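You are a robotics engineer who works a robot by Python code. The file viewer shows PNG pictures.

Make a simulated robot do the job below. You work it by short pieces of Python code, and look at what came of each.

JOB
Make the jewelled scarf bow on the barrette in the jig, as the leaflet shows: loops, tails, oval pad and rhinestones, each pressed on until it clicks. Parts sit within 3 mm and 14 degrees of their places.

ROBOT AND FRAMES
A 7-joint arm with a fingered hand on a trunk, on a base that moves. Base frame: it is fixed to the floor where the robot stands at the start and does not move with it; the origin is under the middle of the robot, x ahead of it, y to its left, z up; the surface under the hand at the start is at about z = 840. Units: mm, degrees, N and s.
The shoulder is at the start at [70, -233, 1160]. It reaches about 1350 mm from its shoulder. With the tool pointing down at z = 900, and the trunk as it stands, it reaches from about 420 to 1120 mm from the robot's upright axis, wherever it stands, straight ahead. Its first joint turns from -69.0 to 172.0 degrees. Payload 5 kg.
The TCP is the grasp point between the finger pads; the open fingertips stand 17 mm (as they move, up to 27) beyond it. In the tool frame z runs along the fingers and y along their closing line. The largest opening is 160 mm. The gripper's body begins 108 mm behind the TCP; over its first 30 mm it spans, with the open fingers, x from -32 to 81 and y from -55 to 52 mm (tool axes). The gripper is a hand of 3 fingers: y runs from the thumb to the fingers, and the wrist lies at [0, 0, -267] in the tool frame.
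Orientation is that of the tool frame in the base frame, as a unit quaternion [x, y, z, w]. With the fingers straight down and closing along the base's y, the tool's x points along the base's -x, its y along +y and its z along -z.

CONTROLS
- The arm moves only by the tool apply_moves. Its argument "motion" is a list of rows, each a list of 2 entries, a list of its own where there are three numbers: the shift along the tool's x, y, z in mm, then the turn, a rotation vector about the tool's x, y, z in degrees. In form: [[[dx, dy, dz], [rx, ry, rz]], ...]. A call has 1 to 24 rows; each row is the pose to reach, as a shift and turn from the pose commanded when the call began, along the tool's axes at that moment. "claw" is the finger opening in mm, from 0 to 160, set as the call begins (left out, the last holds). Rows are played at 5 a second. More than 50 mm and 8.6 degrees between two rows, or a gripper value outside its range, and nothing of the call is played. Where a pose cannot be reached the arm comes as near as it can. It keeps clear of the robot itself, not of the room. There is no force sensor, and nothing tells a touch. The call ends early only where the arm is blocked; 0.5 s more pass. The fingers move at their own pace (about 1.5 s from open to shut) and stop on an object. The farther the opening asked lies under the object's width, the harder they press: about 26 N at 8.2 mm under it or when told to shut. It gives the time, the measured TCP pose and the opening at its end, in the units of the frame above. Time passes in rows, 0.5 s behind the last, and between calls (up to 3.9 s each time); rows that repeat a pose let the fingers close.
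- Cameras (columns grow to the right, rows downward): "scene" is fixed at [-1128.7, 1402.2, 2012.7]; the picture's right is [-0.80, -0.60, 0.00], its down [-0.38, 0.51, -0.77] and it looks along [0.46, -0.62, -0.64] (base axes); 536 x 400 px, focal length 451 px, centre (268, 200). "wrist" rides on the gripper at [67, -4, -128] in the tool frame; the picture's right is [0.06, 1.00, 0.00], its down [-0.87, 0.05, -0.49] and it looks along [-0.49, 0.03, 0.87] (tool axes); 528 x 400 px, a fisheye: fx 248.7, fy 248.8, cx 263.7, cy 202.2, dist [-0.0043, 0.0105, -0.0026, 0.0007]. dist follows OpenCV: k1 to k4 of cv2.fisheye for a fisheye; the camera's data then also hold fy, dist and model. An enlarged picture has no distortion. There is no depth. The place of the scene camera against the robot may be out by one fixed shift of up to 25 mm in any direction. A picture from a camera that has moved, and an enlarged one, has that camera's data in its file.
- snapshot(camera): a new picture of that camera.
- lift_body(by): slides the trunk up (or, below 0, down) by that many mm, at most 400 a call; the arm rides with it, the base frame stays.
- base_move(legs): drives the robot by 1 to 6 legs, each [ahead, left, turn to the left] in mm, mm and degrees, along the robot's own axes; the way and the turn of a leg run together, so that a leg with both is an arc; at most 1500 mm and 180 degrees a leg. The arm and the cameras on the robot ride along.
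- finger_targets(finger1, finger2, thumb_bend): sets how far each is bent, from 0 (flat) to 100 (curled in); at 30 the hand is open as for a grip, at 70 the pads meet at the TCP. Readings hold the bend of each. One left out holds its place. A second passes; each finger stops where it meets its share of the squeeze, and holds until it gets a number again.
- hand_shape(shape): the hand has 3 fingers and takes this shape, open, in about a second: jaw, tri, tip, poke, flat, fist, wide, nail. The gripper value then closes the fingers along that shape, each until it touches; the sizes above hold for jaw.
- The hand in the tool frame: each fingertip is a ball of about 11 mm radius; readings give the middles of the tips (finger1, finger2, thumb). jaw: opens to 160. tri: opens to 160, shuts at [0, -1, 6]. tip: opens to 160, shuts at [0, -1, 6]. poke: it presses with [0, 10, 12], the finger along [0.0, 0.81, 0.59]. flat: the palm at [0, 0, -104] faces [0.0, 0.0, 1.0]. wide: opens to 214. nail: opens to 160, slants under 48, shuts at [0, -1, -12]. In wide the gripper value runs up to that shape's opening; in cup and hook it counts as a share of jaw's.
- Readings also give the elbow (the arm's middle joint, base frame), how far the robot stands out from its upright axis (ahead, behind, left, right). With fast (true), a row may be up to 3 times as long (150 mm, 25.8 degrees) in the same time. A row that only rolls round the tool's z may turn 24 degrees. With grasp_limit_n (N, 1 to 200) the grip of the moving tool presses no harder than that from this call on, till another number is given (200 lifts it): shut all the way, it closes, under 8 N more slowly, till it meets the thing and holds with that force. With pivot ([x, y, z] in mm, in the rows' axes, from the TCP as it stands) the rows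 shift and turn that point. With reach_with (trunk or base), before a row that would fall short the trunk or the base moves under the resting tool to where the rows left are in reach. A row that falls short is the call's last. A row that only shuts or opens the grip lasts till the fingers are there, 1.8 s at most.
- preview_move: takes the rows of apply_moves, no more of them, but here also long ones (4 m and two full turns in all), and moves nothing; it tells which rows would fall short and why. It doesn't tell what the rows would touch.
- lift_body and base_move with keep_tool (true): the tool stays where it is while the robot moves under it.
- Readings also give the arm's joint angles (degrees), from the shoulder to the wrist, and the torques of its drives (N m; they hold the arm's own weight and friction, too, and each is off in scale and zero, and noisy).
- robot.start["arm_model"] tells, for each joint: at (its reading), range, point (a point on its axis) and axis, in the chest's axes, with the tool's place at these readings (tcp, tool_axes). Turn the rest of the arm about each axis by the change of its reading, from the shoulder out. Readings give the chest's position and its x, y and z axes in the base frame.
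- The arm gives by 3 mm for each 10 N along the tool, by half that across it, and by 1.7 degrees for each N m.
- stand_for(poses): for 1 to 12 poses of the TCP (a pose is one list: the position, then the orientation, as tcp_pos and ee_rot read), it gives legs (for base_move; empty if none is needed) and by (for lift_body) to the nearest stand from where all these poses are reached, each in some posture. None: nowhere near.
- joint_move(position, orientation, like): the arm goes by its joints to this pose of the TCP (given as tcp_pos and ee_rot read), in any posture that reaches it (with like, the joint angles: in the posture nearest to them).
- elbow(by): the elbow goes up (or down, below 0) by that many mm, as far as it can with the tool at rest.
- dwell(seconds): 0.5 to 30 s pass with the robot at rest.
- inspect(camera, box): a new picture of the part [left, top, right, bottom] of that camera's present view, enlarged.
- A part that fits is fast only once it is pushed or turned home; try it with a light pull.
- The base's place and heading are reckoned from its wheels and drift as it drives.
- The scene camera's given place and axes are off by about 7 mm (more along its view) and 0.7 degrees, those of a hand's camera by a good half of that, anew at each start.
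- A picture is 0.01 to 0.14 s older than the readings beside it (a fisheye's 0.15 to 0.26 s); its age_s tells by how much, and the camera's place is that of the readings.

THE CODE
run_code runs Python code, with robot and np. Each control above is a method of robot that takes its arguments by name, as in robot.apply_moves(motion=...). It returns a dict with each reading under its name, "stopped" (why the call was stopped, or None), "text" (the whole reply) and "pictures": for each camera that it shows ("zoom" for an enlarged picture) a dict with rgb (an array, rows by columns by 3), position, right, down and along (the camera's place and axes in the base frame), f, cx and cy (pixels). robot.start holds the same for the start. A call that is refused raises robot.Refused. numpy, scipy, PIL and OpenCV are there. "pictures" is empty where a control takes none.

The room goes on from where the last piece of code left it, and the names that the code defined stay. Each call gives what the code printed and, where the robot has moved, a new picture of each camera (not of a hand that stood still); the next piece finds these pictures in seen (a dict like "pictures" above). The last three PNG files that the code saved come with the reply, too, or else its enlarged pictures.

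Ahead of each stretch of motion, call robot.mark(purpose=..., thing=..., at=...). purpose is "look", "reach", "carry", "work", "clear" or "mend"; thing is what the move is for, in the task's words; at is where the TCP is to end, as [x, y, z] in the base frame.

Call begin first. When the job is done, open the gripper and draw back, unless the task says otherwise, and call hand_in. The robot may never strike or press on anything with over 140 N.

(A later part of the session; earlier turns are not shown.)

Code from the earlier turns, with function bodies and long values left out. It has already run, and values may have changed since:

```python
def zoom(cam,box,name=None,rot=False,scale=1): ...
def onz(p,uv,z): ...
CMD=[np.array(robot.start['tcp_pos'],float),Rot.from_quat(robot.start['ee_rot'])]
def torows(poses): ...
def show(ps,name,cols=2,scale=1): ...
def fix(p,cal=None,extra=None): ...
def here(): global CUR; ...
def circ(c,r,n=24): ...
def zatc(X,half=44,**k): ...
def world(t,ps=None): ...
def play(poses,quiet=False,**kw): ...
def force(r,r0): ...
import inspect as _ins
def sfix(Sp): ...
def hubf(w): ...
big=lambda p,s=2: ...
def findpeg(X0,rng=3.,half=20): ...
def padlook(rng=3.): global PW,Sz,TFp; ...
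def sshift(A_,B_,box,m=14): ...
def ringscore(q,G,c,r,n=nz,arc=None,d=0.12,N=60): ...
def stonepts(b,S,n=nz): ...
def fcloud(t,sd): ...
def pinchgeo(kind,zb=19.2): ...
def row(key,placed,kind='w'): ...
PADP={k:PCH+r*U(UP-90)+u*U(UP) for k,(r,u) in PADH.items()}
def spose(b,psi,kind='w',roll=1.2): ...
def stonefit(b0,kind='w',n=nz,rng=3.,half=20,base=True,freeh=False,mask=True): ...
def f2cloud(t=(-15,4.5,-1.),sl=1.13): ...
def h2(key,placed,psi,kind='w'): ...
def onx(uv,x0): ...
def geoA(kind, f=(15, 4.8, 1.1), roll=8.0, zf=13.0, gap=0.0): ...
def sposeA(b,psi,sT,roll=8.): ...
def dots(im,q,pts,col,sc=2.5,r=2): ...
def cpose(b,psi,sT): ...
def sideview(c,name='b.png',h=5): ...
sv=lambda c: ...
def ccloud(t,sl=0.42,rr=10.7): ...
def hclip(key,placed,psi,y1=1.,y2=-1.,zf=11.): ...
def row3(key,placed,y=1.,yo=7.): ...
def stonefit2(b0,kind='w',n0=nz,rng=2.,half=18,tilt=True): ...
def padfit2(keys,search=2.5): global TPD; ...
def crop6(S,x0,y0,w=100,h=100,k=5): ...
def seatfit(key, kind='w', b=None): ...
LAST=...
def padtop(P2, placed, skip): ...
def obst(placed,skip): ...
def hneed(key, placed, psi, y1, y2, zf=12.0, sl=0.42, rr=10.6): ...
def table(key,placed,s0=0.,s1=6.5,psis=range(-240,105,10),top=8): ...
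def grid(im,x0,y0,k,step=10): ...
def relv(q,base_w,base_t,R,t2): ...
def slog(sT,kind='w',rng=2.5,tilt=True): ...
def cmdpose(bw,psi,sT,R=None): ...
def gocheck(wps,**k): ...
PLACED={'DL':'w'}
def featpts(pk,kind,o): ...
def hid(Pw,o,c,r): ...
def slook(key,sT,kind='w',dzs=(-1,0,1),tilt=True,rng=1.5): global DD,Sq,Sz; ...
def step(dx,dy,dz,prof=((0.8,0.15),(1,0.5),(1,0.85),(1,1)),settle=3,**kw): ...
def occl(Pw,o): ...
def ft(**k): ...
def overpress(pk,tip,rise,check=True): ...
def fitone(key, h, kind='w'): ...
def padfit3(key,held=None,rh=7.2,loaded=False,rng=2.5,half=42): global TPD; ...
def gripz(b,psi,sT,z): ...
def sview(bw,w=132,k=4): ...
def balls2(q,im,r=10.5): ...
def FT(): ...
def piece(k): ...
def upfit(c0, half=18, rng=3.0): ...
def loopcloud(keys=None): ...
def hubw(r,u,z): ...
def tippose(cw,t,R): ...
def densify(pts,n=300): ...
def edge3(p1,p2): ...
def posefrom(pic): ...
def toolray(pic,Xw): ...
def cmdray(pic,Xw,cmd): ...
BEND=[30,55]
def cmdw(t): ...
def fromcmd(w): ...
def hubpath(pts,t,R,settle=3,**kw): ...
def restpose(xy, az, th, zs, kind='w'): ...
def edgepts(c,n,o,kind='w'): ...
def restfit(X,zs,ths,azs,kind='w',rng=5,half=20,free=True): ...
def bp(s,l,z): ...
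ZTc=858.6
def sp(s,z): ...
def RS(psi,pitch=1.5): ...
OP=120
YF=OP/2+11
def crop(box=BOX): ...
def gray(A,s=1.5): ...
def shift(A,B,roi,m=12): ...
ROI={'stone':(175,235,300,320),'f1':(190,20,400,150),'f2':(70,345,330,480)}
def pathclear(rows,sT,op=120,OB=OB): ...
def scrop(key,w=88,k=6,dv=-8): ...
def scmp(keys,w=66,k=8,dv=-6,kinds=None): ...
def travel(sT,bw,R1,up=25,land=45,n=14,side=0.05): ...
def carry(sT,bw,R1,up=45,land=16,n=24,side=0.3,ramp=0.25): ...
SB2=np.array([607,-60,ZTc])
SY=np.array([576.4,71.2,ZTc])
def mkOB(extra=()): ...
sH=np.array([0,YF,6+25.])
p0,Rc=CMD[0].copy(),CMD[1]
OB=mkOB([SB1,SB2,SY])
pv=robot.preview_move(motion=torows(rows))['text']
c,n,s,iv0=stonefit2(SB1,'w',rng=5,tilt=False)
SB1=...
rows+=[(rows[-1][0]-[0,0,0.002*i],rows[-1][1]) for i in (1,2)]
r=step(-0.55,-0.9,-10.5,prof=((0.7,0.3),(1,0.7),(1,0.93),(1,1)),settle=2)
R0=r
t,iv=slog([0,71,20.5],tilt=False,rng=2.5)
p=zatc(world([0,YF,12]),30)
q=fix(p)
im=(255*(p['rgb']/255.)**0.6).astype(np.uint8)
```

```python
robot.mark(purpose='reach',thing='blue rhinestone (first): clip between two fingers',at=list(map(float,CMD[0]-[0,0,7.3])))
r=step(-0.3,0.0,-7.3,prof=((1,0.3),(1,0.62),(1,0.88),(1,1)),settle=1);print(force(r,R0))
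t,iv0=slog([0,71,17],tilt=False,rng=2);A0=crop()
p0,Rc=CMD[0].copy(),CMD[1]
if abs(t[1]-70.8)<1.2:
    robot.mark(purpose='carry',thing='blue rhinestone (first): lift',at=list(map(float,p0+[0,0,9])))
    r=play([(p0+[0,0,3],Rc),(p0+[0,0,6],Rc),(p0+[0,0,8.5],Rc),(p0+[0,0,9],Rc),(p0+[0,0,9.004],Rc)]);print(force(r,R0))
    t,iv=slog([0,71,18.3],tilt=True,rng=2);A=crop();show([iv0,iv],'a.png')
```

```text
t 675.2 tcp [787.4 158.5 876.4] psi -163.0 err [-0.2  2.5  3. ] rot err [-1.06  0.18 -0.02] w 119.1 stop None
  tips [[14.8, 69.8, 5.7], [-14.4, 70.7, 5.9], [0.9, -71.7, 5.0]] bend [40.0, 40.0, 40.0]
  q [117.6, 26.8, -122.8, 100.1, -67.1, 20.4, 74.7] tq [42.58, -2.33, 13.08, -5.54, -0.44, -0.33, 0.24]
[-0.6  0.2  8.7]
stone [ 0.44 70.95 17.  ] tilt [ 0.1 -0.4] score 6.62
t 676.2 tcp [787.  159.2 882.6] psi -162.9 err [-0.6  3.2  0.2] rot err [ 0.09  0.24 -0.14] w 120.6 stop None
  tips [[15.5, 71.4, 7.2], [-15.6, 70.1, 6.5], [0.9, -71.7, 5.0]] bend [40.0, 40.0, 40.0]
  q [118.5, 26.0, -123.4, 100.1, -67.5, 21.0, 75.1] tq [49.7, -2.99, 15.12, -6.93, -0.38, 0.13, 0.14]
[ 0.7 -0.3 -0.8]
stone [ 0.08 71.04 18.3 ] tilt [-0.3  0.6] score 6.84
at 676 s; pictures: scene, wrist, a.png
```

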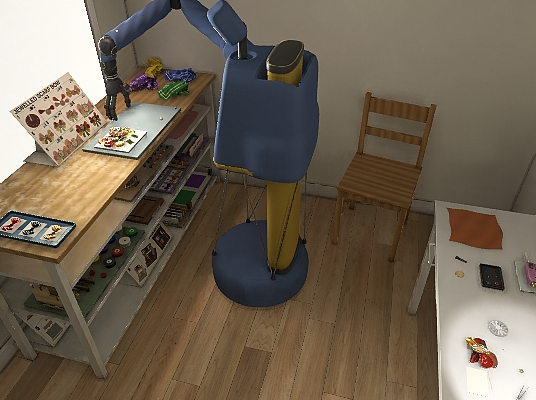

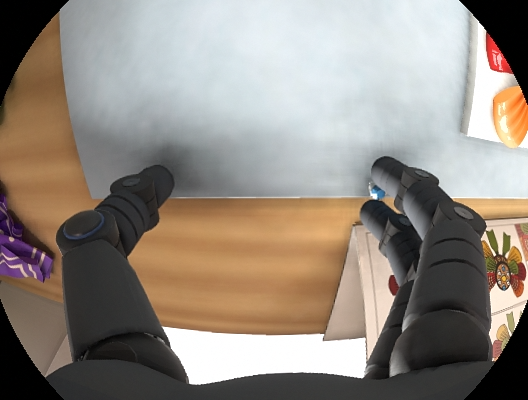

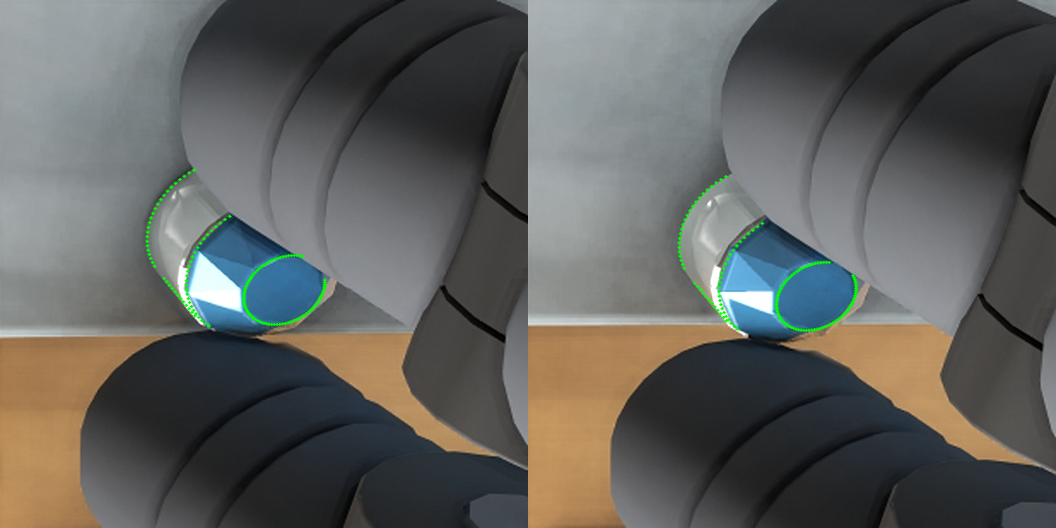

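```python
sT=np.array([0,71,18.3])
rows=carry(sT,PADP['T']+[0,0,-3.35+9],RS(-163),up=62,land=36,side=0.08,n=20)
OB=mkOB([SB2,SY]);pc=pathclear(rows,sT,OB=OB);print(pc[-9:]);pv=robot.preview_move(motion=torows(rows))['text'];print(pv)
if 'every row is in reach' in pv and pc[:,3:5].min()>2.5:
    robot.mark(purpose='carry',thing='blue rhinestone (first) to top pad peg',at=list(map(float,rows[-1][0])))
    r=play(rows);B=crop();print({k:shift(A,B,v) for k,v in ROI.items()})
    tS,nS=slook('T',[0,71,18.3])
```

```text
[[ 66.9  59.9 925.3  34.6  45.2 128.3  37.9 132.5]
 [ 55.   53.5 926.3  30.9  44.  117.   32.6 138.6]
 [ 43.   47.  926.4  29.9  38.6 105.6  28.2 144.2]
 [ 31.2  40.5 925.4  20.7  35.   94.1  26.5 149.3]
 [ 19.6  34.2 922.9  13.8  31.7  82.4  18.9 153.4]
 [ 10.   29.  918.8   9.6  23.1  71.7  12.7 155.7]
 [  3.9  25.7 913.7   7.1  16.   63.3   6.7 156. ]
 [  1.4  24.3 909.8   4.3  11.7  58.7   2.8 155.1]
 [  1.   24.  908.6   3.2  10.7  57.6   1.8 154.8]]
every row is in reach
fingertips at the last pose, as now bent (base frame): [[609.0, 340.0, 920.0], [638.0, 348.0, 921.0], [665.0, 208.0, 925.0]]
t 680.5 tcp [643.7 278.9 928. ] psi -162.9 err [-1.3  4.8 -0.6] rot err [ 0.09  0.24 -0.14] w 119.7 stop None
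  tips [[15.5, 71.4, 7.2], [-15.0, 70.8, 5.4], [0.9, -71.7, 5.0]] bend [40.0, 40.0, 40.0]
  q [119.8, 16.0, -113.8, 106.4, -69.3, 23.3, 92.7] tq [46.53, 2.75, 14.5, -5.59, -0.25, 0.23, 0.22]
{'stone': array([-0.9,  0.5]), 'f1': array([-1.8,  1.1]), 'f2': array([2.4, 4.5])}
pad fit [ 0.47  1.04  1.33 -0.45] score 5.77 502 pts; T peg in tool [-0.52 70.4  24.99]
stone base [-0.93 70.97 18.27] axis (tool x,y) [5.4 1.6] 6.56
-1 base minus seat (tool x, tool y, up) [-0.9   1.25  9.05]
0 base minus seat (tool x, tool y, up) [-0.45  0.74 10.05]
1 base minus seat (tool x, tool y, up) [-0.01  0.23 11.05]
at 681 s; pictures: scene, wrist, b.png, a.png
```

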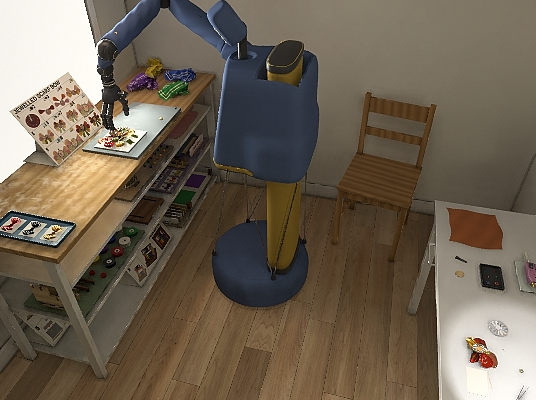

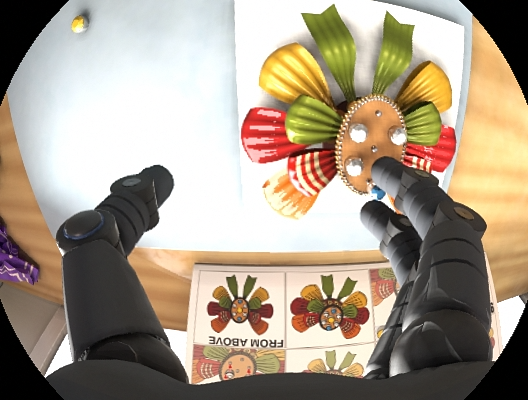

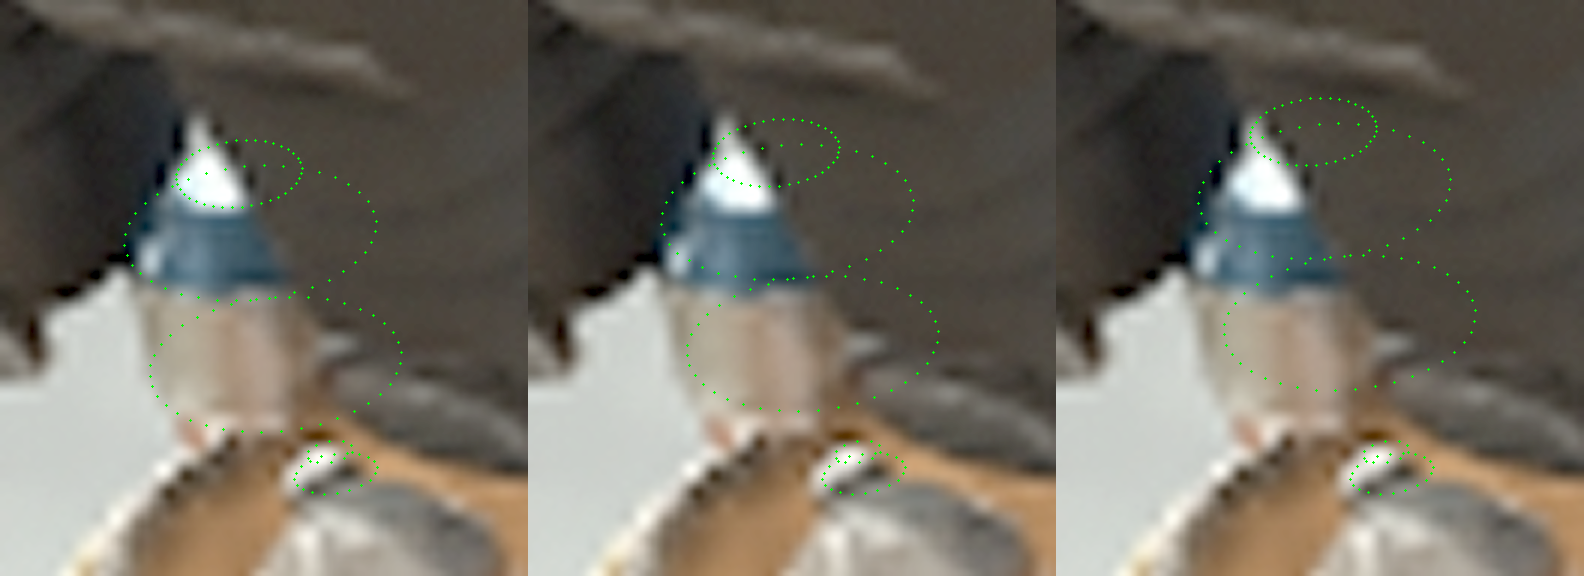

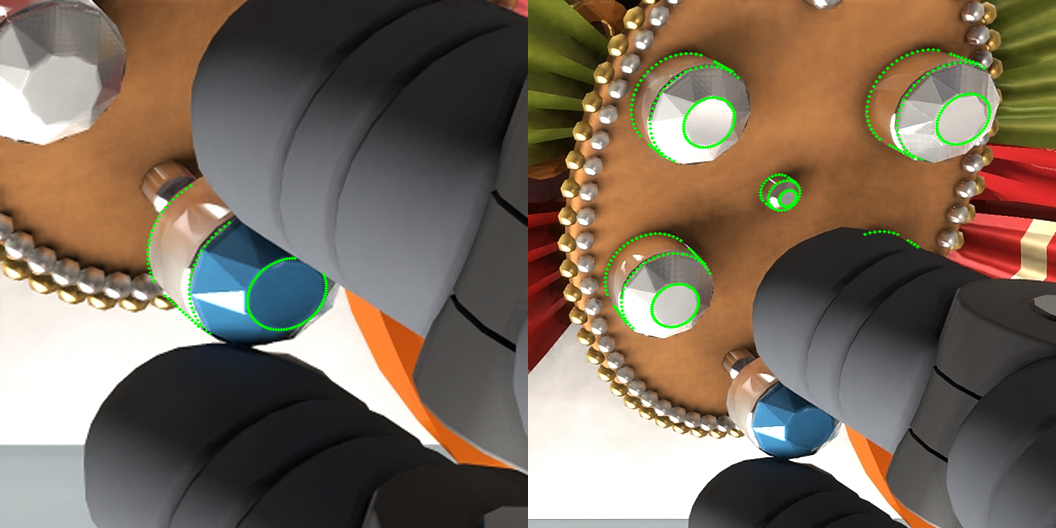

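```python
R0=LAST;C0=crop()
r=step(0.55,-1.2,-4.5,prof=((0.7,0.2),(1,0.5),(1,0.85),(1,1)),settle=2);print(force(r,R0))
B=crop();print({k:shift(C0,B,v) for k,v in ROI.items()})
tS,nS=slook('T',[-0.3,70.8,18.3])
```

```text
t 681.8 tcp [644.4 275.  923.9] psi -162.9 err [-0.4  2.2 -0.2] rot err [ 0.09  0.24 -0.14] w 119.7 stop None
  tips [[15.1, 69.9, 7.4], [-15.3, 69.8, 5.7], [0.9, -71.7, 5.0]] bend [40.0, 40.0, 40.0]
  q [119.6, 16.2, -113.9, 106.7, -69.2, 22.9, 92.8] tq [46.69, 2.72, 15.44, -7.02, -0.26, -0.11, 0.05]
[-1.4 -0.2 -0.5]
{'stone': array([-1.5, -0.9]), 'f1': array([-1.8, -0.7]), 'f2': array([-0.4, -2.7])}
pad fit [ 0.12  1.67  1.37 -0.39] score 5.78 490 pts; T peg in tool [-0.95 72.25 20.48]
stone base [-0.22 70.92 18.29] axis (tool x,y) [1.9 1. ] 6.59
-1 base minus seat (tool x, tool y, up) [ 0.27 -0.76  4.58]
0 base minus seat (tool x, tool y, up) [ 0.71 -1.27  5.58]
1 base minus seat (tool x, tool y, up) [ 1.16 -1.78  6.58]
at 682 s; pictures: scene, wrist, b.png, a.png
```

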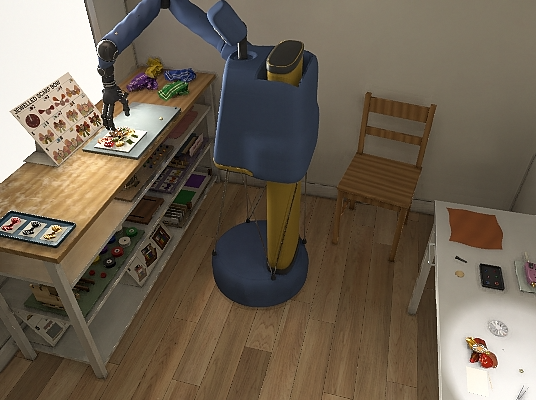

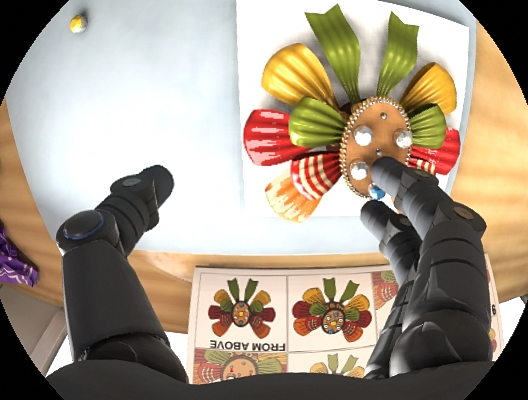

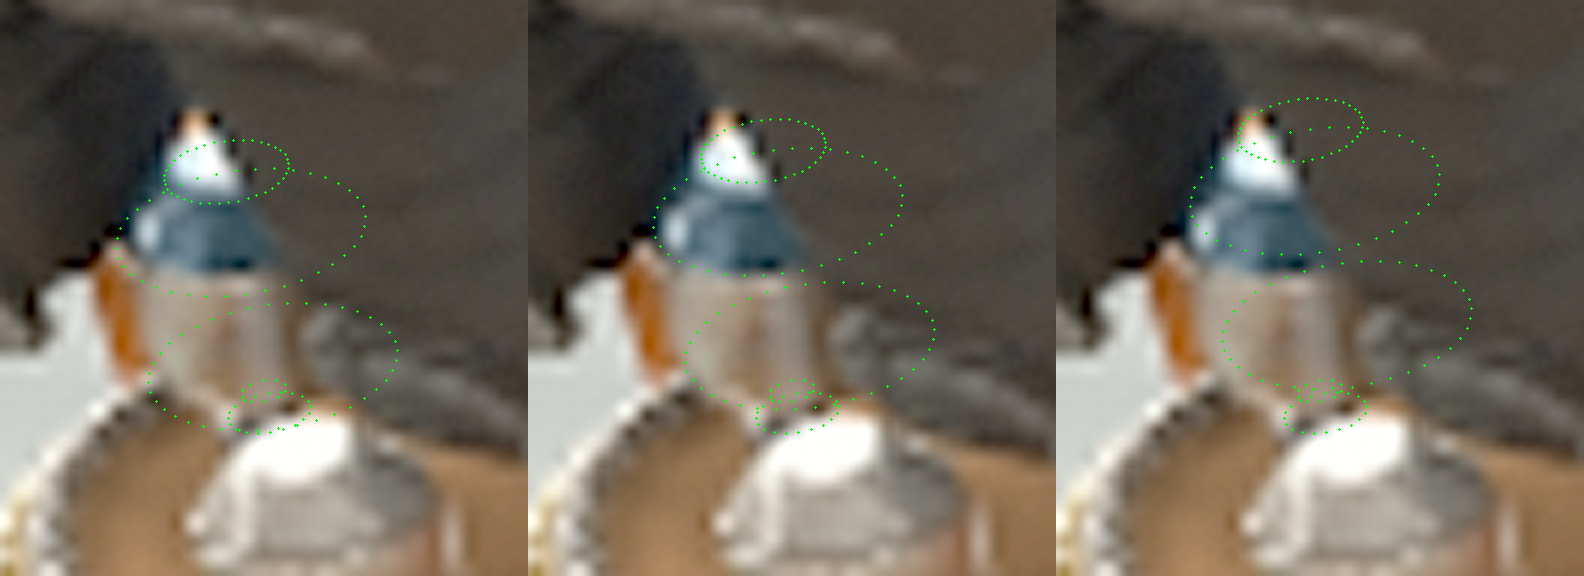

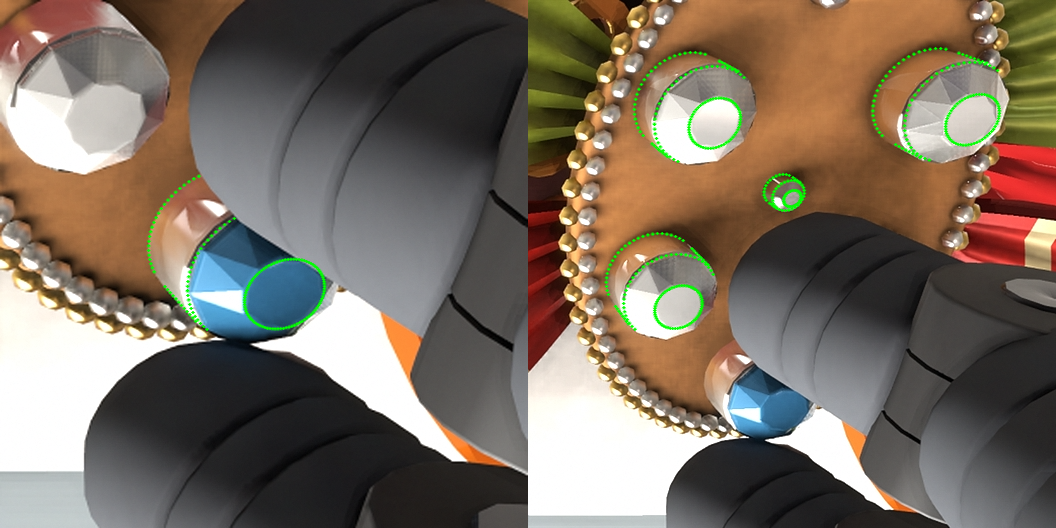

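```python
R0=LAST;C0=crop()
r=step(-0.55,1.05,-0.7,prof=((1,0.5),(1,1)),settle=1);print(force(r,R0))
B=crop();print({k:shift(C0,B,v) for k,v in ROI.items()})
tS,nS=slook('T',[-0.3,70.8,18.3])
```

```text
t 682.5 tcp [645.4 275.9 924.3] psi -162.9 err [0.4 1.9 0.9] rot err [ 0.09  0.24 -0.14] w 119.7 stop None
  tips [[14.9, 69.7, 6.1], [-15.3, 70.8, 6.6], [0.9, -71.7, 5.0]] bend [40.0, 40.0, 40.0]
  q [119.5, 16.1, -113.9, 106.5, -69.2, 22.8, 92.8] tq [46.42, 2.33, 15.57, -6.23, -0.29, 0.2, 0.26]
[1.2 0.  0. ]
{'stone': array([-1.5,  2.6]), 'f1': array([5.1, 4.1]), 'f2': array([-0.8, -4.5])}
pad fit [ 0.23  1.9   1.13 -0.38] score 5.90 492 pts; T peg in tool [-0.5  71.25 19.57]
stone base [ 0.7  70.75 18.29] axis (tool x,y) [-3.7  1.6] 6.56
-1 base minus seat (tool x, tool y, up) [0.76 0.04 3.64]
0 base minus seat (tool x, tool y, up) [ 1.19 -0.47  4.64]
1 base minus seat (tool x, tool y, up) [ 1.63 -0.98  5.64]
at 683 s; pictures: scene, wrist, b.png, a.png
```

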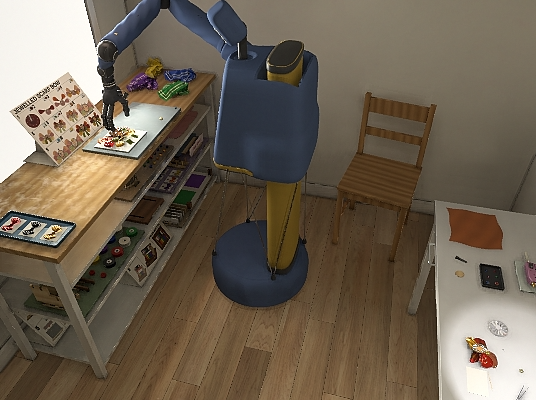

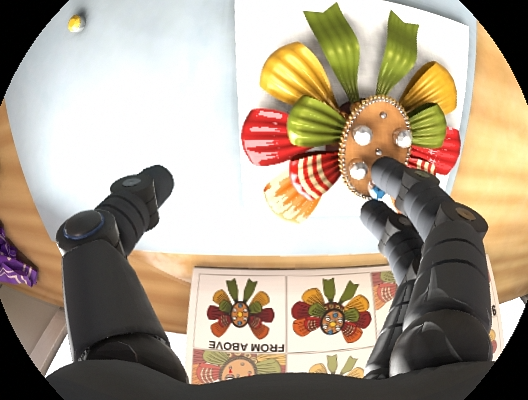

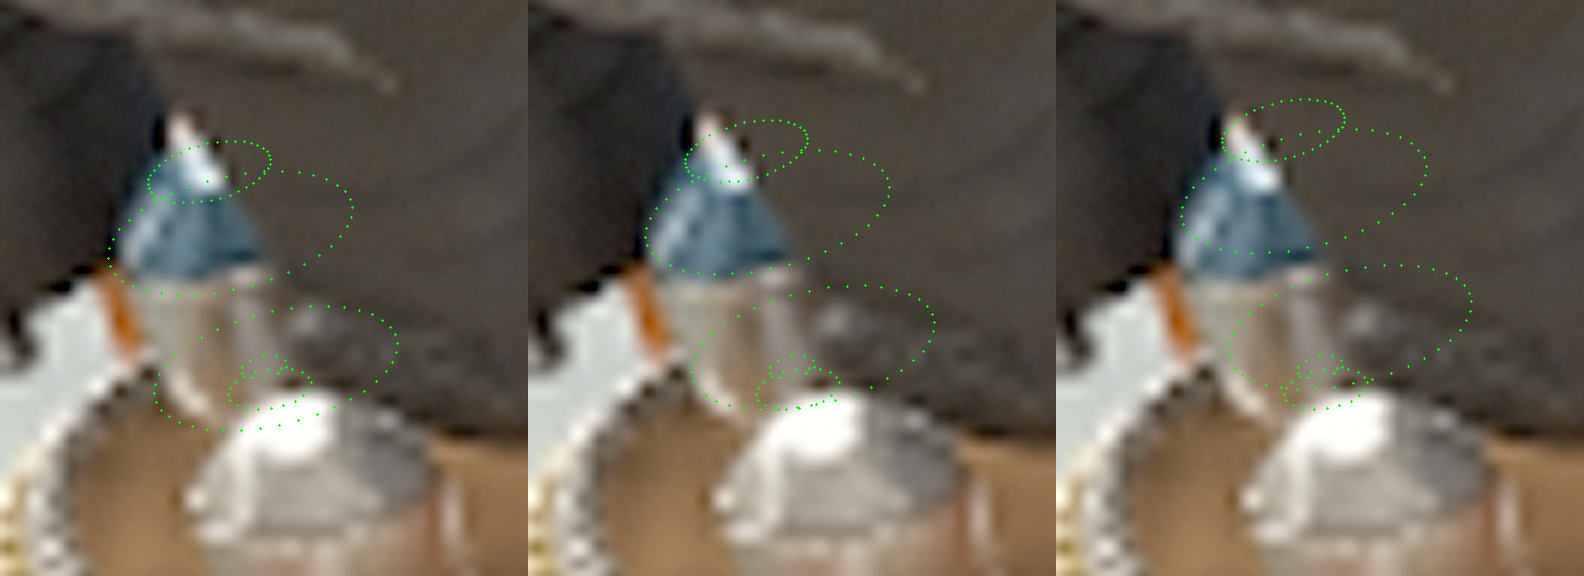

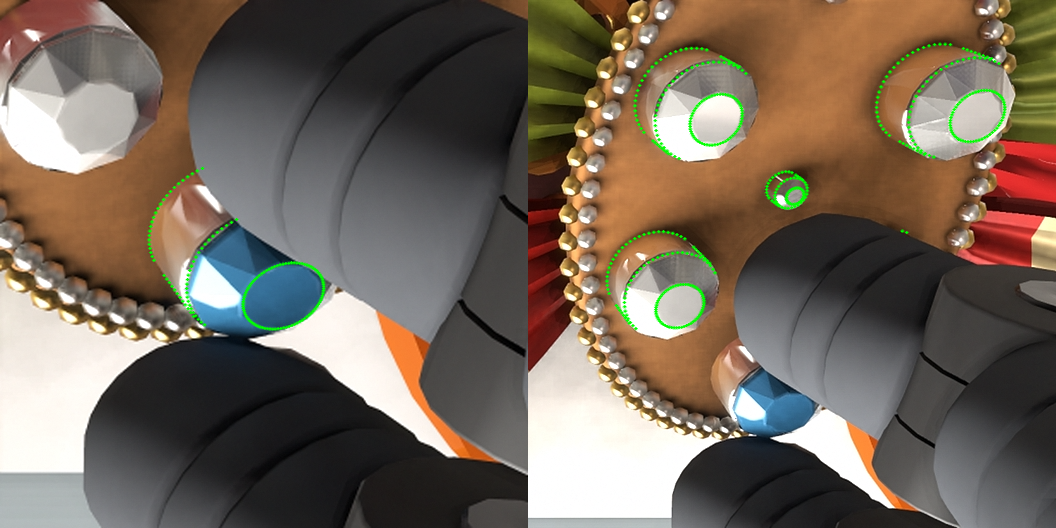

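```python
robot.mark(purpose='clear',thing='blue rhinestone (first): let go on its peg',at=list(map(float,CMD[0])))
r=ft(finger1=41.8,finger2=37.8)
p=zatc(world([0,YF,14]),24);show([p['rgb'],scrop('T',dv=-12)],'a.png')
```

```text
t 683.8 tcp [645.3 275.9 924.4] psi -162.9 err [0.3 1.9 1. ] rot err [ 0.09  0.24 -0.14] w 126.6 stop None
  tips [[14.9, 69.0, 6.0], [-15.1, 77.7, 5.9], [0.9, -71.7, 5.0]] bend [41.0, 37.0, 40.0]
  q [119.5, 16.1, -113.9, 106.6, -69.2, 22.8, 92.8] tq [47.97, 2.2, 15.49, -8.22, -0.28, 0.01, -0.05]
at 684 s; pictures: scene, wrist, a.png
```

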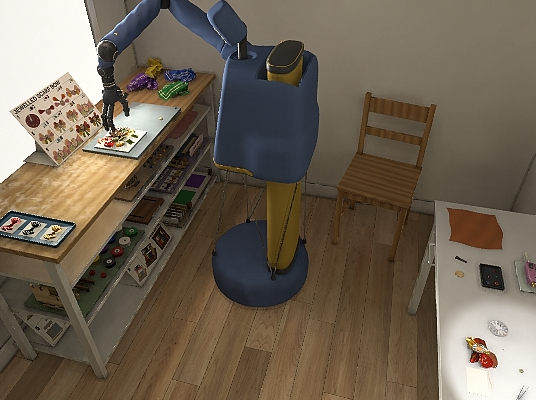

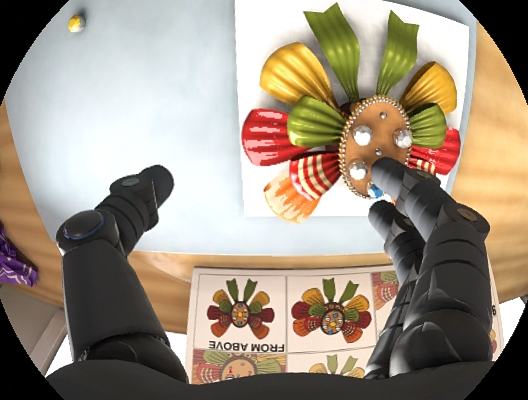

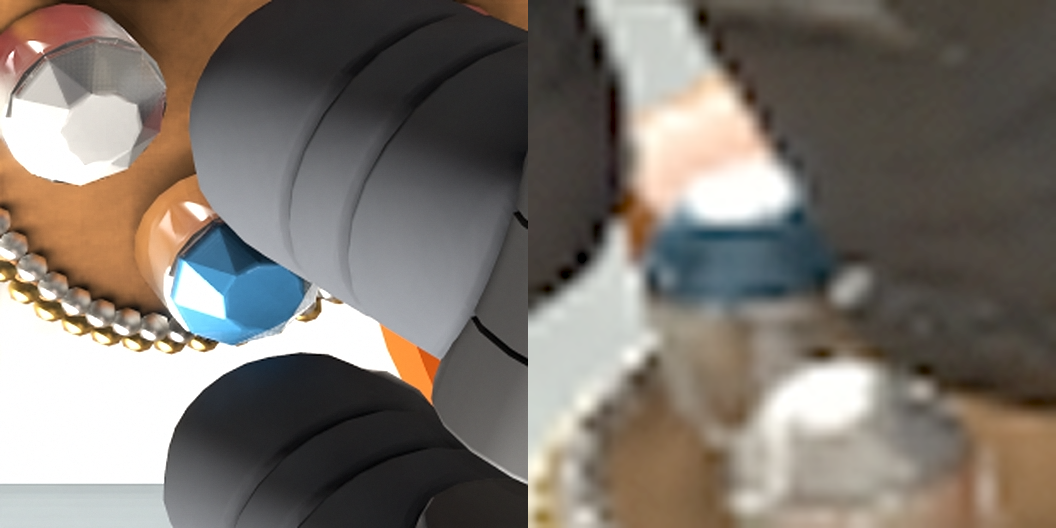

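```python
BEND[:]=[41,36.8];here()
tS,nS=slook('T',[-0.5,71.2,21.5],rng=2.5)
```

```text
pad fit [ 0.27  2.02  1.15 -0.37] score 5.81 496 pts; T peg in tool [-0.58 71.38 19.58]
stone base [-0.96 71.06 21.5 ] axis (tool x,y) [0.8 0.3] 6.7
-1 base minus seat (tool x, tool y, up) [-0.81  0.14  0.44]
0 base minus seat (tool x, tool y, up) [-0.37 -0.36  1.44]
1 base minus seat (tool x, tool y, up) [ 0.07 -0.86  2.44]
at 684 s; pictures: b.png, a.png
```

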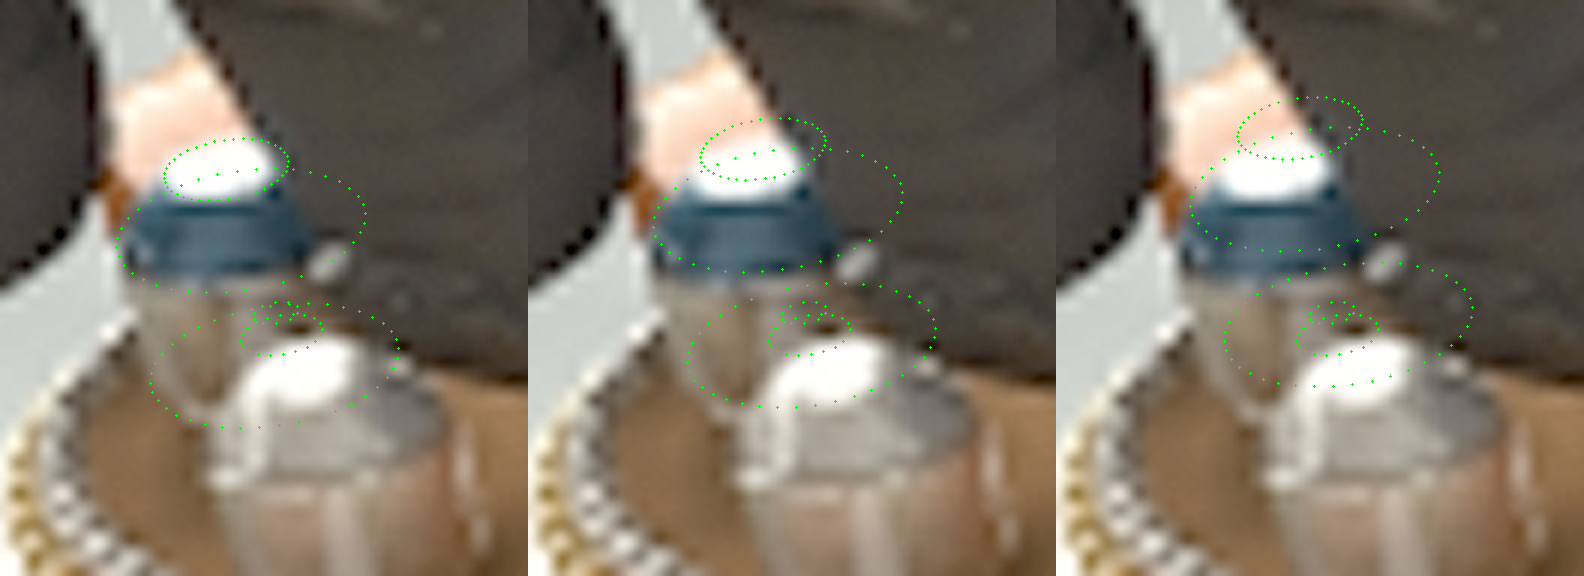

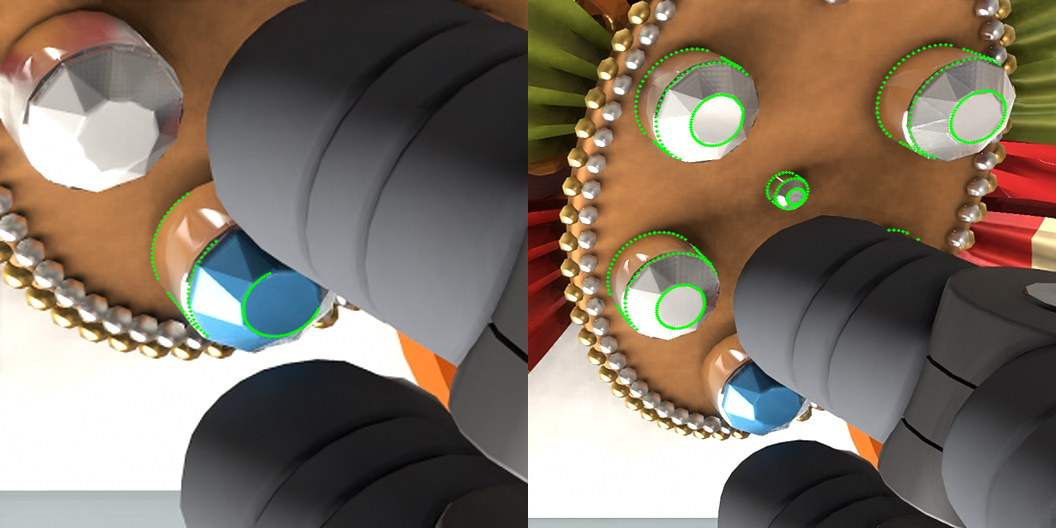

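```python
rows=overpress([-0.7,70.9],[15.0,68.2],10.5)
robot.mark(purpose='reach',thing='blue rhinestone (first): fingertip over it',at=list(map(float,rows[-1][0])))
r=play(rows[:-1]);R0=r
ip=padfit3('T',held=fromcmd(PADP['T']-[0,0,2]))
c0=scmp(['T']);show([ip]+c0,'a.png',cols=3)
```

```text
t 685.3 tcp [659.  284.1 933.3] psi -162.9 err [-0.3  3.  -0.6] rot err [ 0.09  0.24 -0.14] w 126.3 stop None
  tips [[14.9, 69.0, 6.0], [-15.1, 77.7, 5.9], [0.9, -71.7, 5.0]] bend [41.0, 37.0, 40.0]
  q [120.2, 15.4, -114.6, 104.2, -69.2, 24.3, 91.0] tq [47.16, 3.7, 15.51, -7.1, -0.32, 0.08, 0.19]
pad fit [ 1.14  2.33  0.83 -0.56] score 5.75 625 pts; T peg in tool [14.38 68.75 29.83]
at 685 s; pictures: scene, wrist, a.png
```

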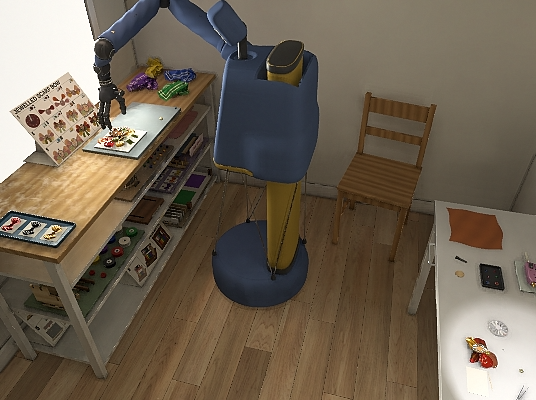

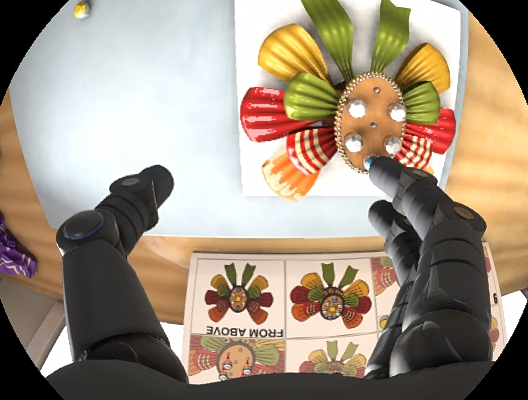

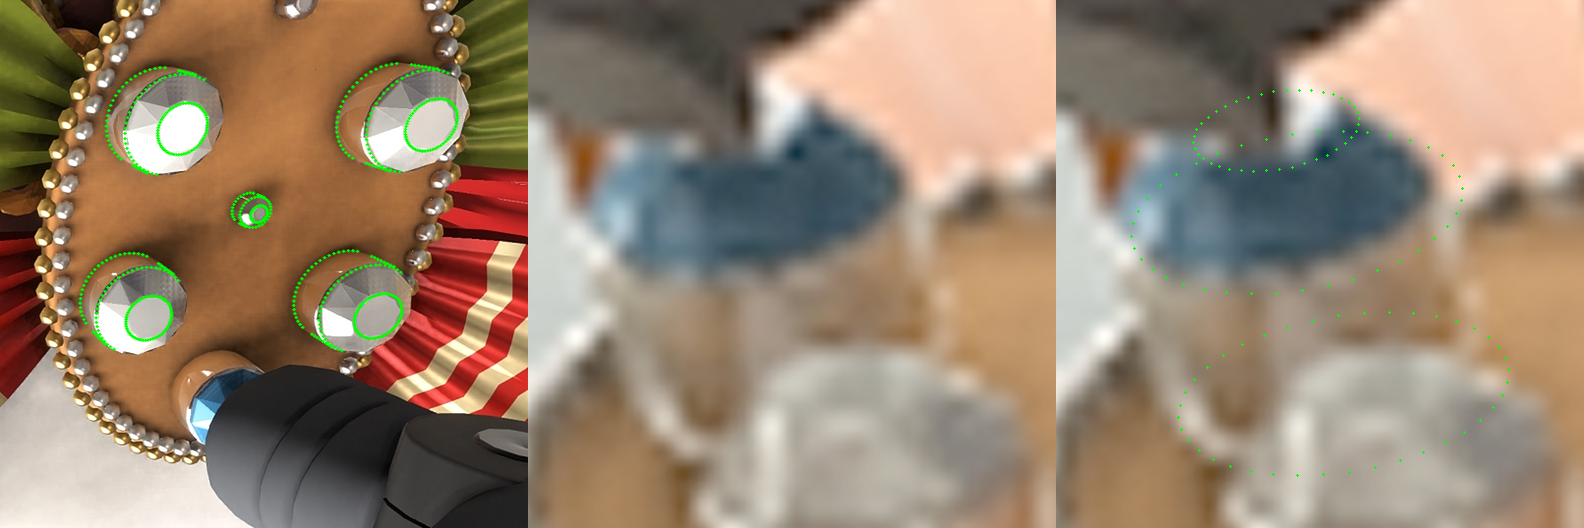

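```python
robot.mark(purpose='work',thing='blue rhinestone (first): press until it clicks',at=list(map(float,CMD[0]-[0,0,12.3])))
r=step(-0.25,-0.6,-12.3,prof=((1,0.25),(1,0.5),(1,0.7),(1,0.87),(1,1)),settle=1);print(force(r,R0))
c1=scmp(['T']);show(c0+c1,'a.png',cols=2)
```

```text
t 687.0 tcp [658.9 282.2 925.8] psi -162.9 err [-0.8  1.6  4.2] rot err [-1.21  0.39 -0.14] w 126.2 stop None
  tips [[15.6, 68.7, 7.2], [-15.1, 77.7, 5.9], [0.9, -71.7, 5.0]] bend [41.0, 37.0, 39.0]
  q [119.3, 16.3, -114.4, 104.4, -68.3, 23.4, 90.9] tq [42.39, 1.56, 10.93, -5.61, -1.37, -0.37, 0.09]
[-1.1  2.7  8.4]
at 687 s; pictures: scene, wrist, a.png
```

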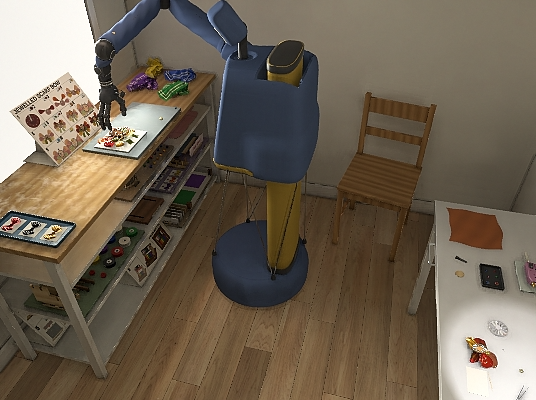

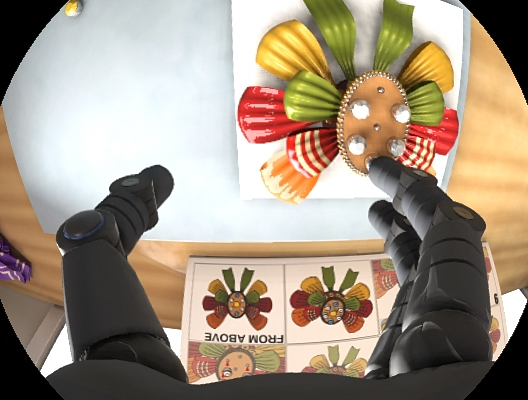

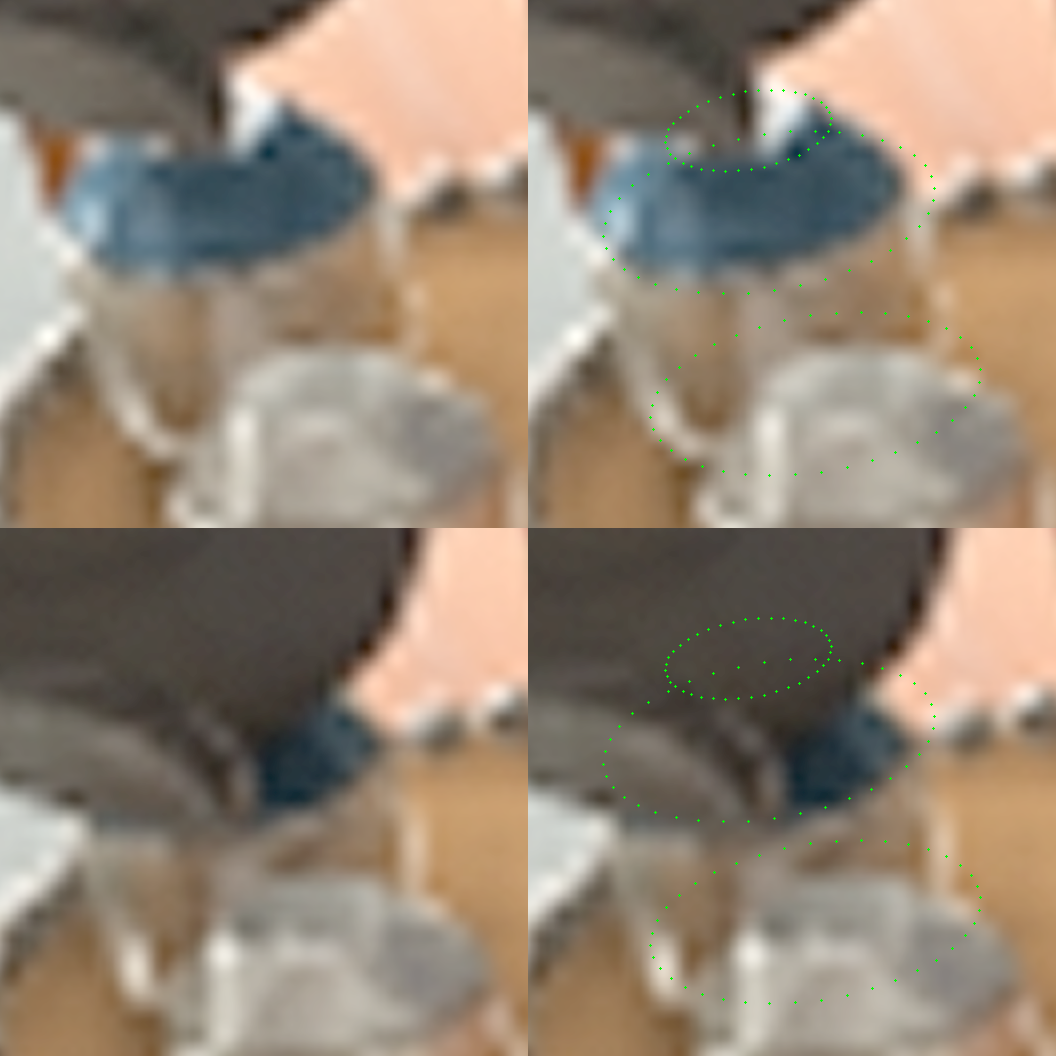

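```python
PLACED['T']='w'
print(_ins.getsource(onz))
S=zoom('scene',[100,50,200,150]);q=sfix(S)
for nm,(u,v),z in (('near corner',(668,405),842),('left',(595,345),850),('right',(850,340),845),('r2',(835,361),842),('mid',(750,362),845),('top',(765,243),885),('b2',(741,465),ZTc+5),('tray corner',(782,463),ZTc)):
    w=onz(q,u/2,v/2,z);print(nm,hubf(w),np.round(w))
```

```text
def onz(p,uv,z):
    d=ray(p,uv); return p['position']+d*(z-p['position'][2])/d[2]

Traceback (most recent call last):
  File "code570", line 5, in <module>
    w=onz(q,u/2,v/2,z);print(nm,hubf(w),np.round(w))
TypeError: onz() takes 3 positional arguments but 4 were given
at 687 s; pictures: 2977_zoom.png
```

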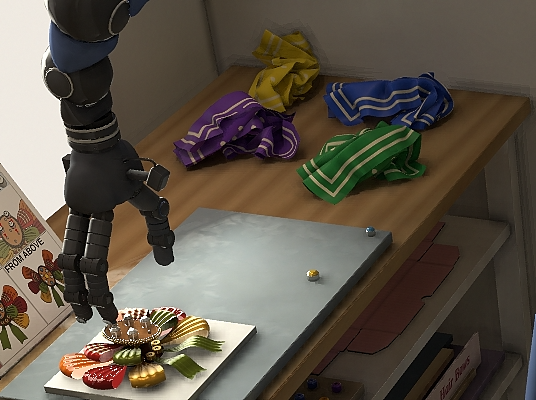

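```python
for nm,(u,v),z in (('near corner',(668,405),842),('left',(595,345),850),('right',(850,340),845),('r2',(835,361),842),('mid',(750,362),845),('top',(765,243),885),('b2',(741,465),ZTc+5),('tray corner',(782,463),ZTc)):
    w=onz(q,(u/2,v/2),z);print(nm,hubf(w),np.round(w))
sH=np.array([0,YF,6+25.]);p0,Rc=CMD[0].copy(),CMD[1]
def leave(bw,R1,sH=sH,n=16,up=40,land=80,side=0.03):
    p0,Rc=CMD[0].copy(),CMD[1]
    CMD[0]=p0+[0,0,12]
    try:rows=[(p0+[0,0,5],Rc),(p0+[0,0,12],Rc)]+carry(sH,bw,R1,up=up,land=land,n=n,side=side,ramp=0.3)[1:]
    finally:CMD[0]=p0
    return rows+[(rows[-1][0]-[0,0,0.002*i],rows[-1][1]) for i in (1,2,3)]
rows=leave(SB2,RS(-156),n=17,up=50,land=110)
OB=mkOB([SB2,SY]);pc=pathclear(rows,sH,OB=OB);print(np.c_[pc,[hubf(p+R.apply([0,-72,5])) for p,R in rows]]);pv=robot.preview_move(motion=torows(rows))['text'];print(pv)
```

```text
near corner [471.9 -31.9 842. ] [ 747. -114.  842.]
left [530.4  51.7 850. ] [ 846. -137.  850.]
right [ 595.6 -118.   845. ] [ 713. -261.  845.]
r2 [ 566.9 -118.3  842. ] [ 702. -234.  842.]
mid [543.8 -62.7 845. ] [ 745. -192.  845.]
top [651.9 -31.7 885. ] [ 814. -281.  885.]
b2 [ 365.  -139.4  863.6] [607. -55. 864.]
tray corner [ 383.6 -160.3  858.6] [595. -80. 859.]
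[[   0.7   40.1  893.9   -3.    16.5   59.3    8.1  140.   145.1   27.7  923.5]
 [   0.7   40.1  900.9    3.9   20.1   63.8    4.2  143.6  145.1   27.7  930.5]
 [   9.9   35.5  912.1   15.5   25.2   76.6    4.9  153.2  154.3   23.1  941.6]
 [  27.9   26.7  921.1   24.9   35.    94.3   14.9  165.2  172.2   14.5  950.7]
 [  53.8   14.   928.9   44.4   44.7  118.4   27.3  179.4  198.2    2.7  958.4]
 [  84.3   -1.1  934.5   56.5   57.9  129.7   44.2  194.   228.8  -11.1  964.1]
 [ 115.7  -16.6  938.1   75.8   72.9  123.6   57.9  207.7  260.4  -25.   967.6]
 [ 147.3  -32.1  939.9   95.7   89.8  124.4   80.2  220.4  292.   -38.8  969.4]
 [ 178.9  -47.7  940.   110.9  112.8  126.9  107.   232.2  323.7  -52.5  969.5]
 [ 210.5  -63.2  938.5   92.4  106.4  110.3   84.9  243.1  355.4  -66.1  968. ]
 [ 242.   -78.7  935.1   81.6   92.5   99.8   70.6  253.   386.9  -79.8  964.6]
 [ 273.2  -94.1  929.4   79.    86.4   96.5   67.   261.7  418.1  -93.3  959. ]
 [ 303.9 -109.2  920.8   85.6   88.6  100.5   75.1  268.7  448.7 -106.8  950.3]
 [ 332.5 -123.3  907.9   59.1   65.8  110.1   47.3  273.   477.3 -119.6  937.4]
 [ 354.5 -134.1  891.    36.2   39.7  119.7   19.7  272.8  499.3 -129.5  920.5]
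 [ 366.2 -139.9  873.4   18.3   19.4  124.8    0.5  268.3  511.  -134.9  902.9]
 [ 369.5 -141.5  861.6    7.5    7.7  125.6    1.8  263.7  514.3 -136.6  891.2]
 [ 369.9 -141.7  858.6    4.9    4.9  125.5    4.3  262.3  514.7 -136.8  888.1]
 [ 369.9 -141.7  858.6    4.9    4.9  125.5    4.3  262.2  514.7 -136.8  888.1]
 [ 369.9 -141.7  858.6    4.9    4.9  125.5    4.3  262.2  514.7 -136.8  888.1]
 [ 369.9 -141.7  858.6    4.9    4.9  125.5    4.3  262.2  514.7 -136.8  888.1]]
every row is in reach
fingertips at the last pose, as now bent (base frame): [[594.0, -67.0, 882.0], [618.0, -48.0, 883.0], [665.0, -190.0, 888.0]]
at 687 s; pictures: scene, wrist
```

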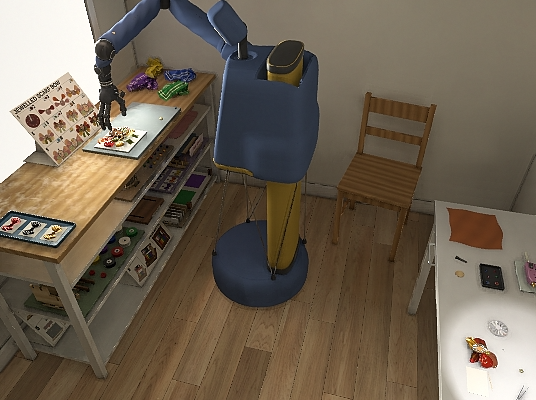

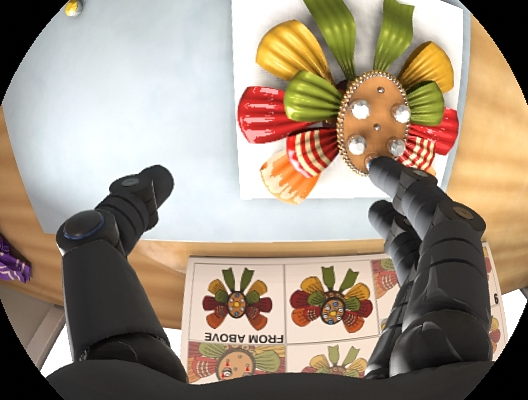

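```python
robot.mark(purpose='clear',thing='blue rhinestone (first)',at=list(map(float,rows[1][0])))
play(rows[:2],quiet=True)
robot.mark(purpose='reach',thing='blue rhinestone (second)',at=list(map(float,rows[-1][0])))
r=play(rows[2:],claw=OP);BEND[:]=[40,40]
t,iv=slog(sH,tilt=False,rng=6)
p=zatc(world([0,YF,16]),40);q=fix(p);im=(255*(p['rgb']/255.)**0.6).astype(np.uint8);show([balls2(q,im),iv],'a.png')
show(scmp(['T','UL','UR']),'b.png',cols=3)
```

```text
t 692.0 tcp [ 634.7 -125.7  890.9] psi -156.1 err [-1.3  1.  -0.3] rot err [-0.08 -0.05  0.1 ] w 120.8 stop None
  tips [[14.1, 70.1, 6.9], [-14.1, 70.3, 6.3], [0.9, -71.7, 5.0]] bend [40.0, 40.0, 40.0]
  q [130.2, 58.2, -126.8, 134.3, -76.7, 12.4, 68.4] tq [29.44, -11.6, 15.24, -4.02, -0.22, -0.08, -0.03]
stone [ 4.09 74.44 30.9 ] tilt [-0.2 -1.5] score 3.95
at 692 s; pictures: scene, wrist, a.png, b.png
```

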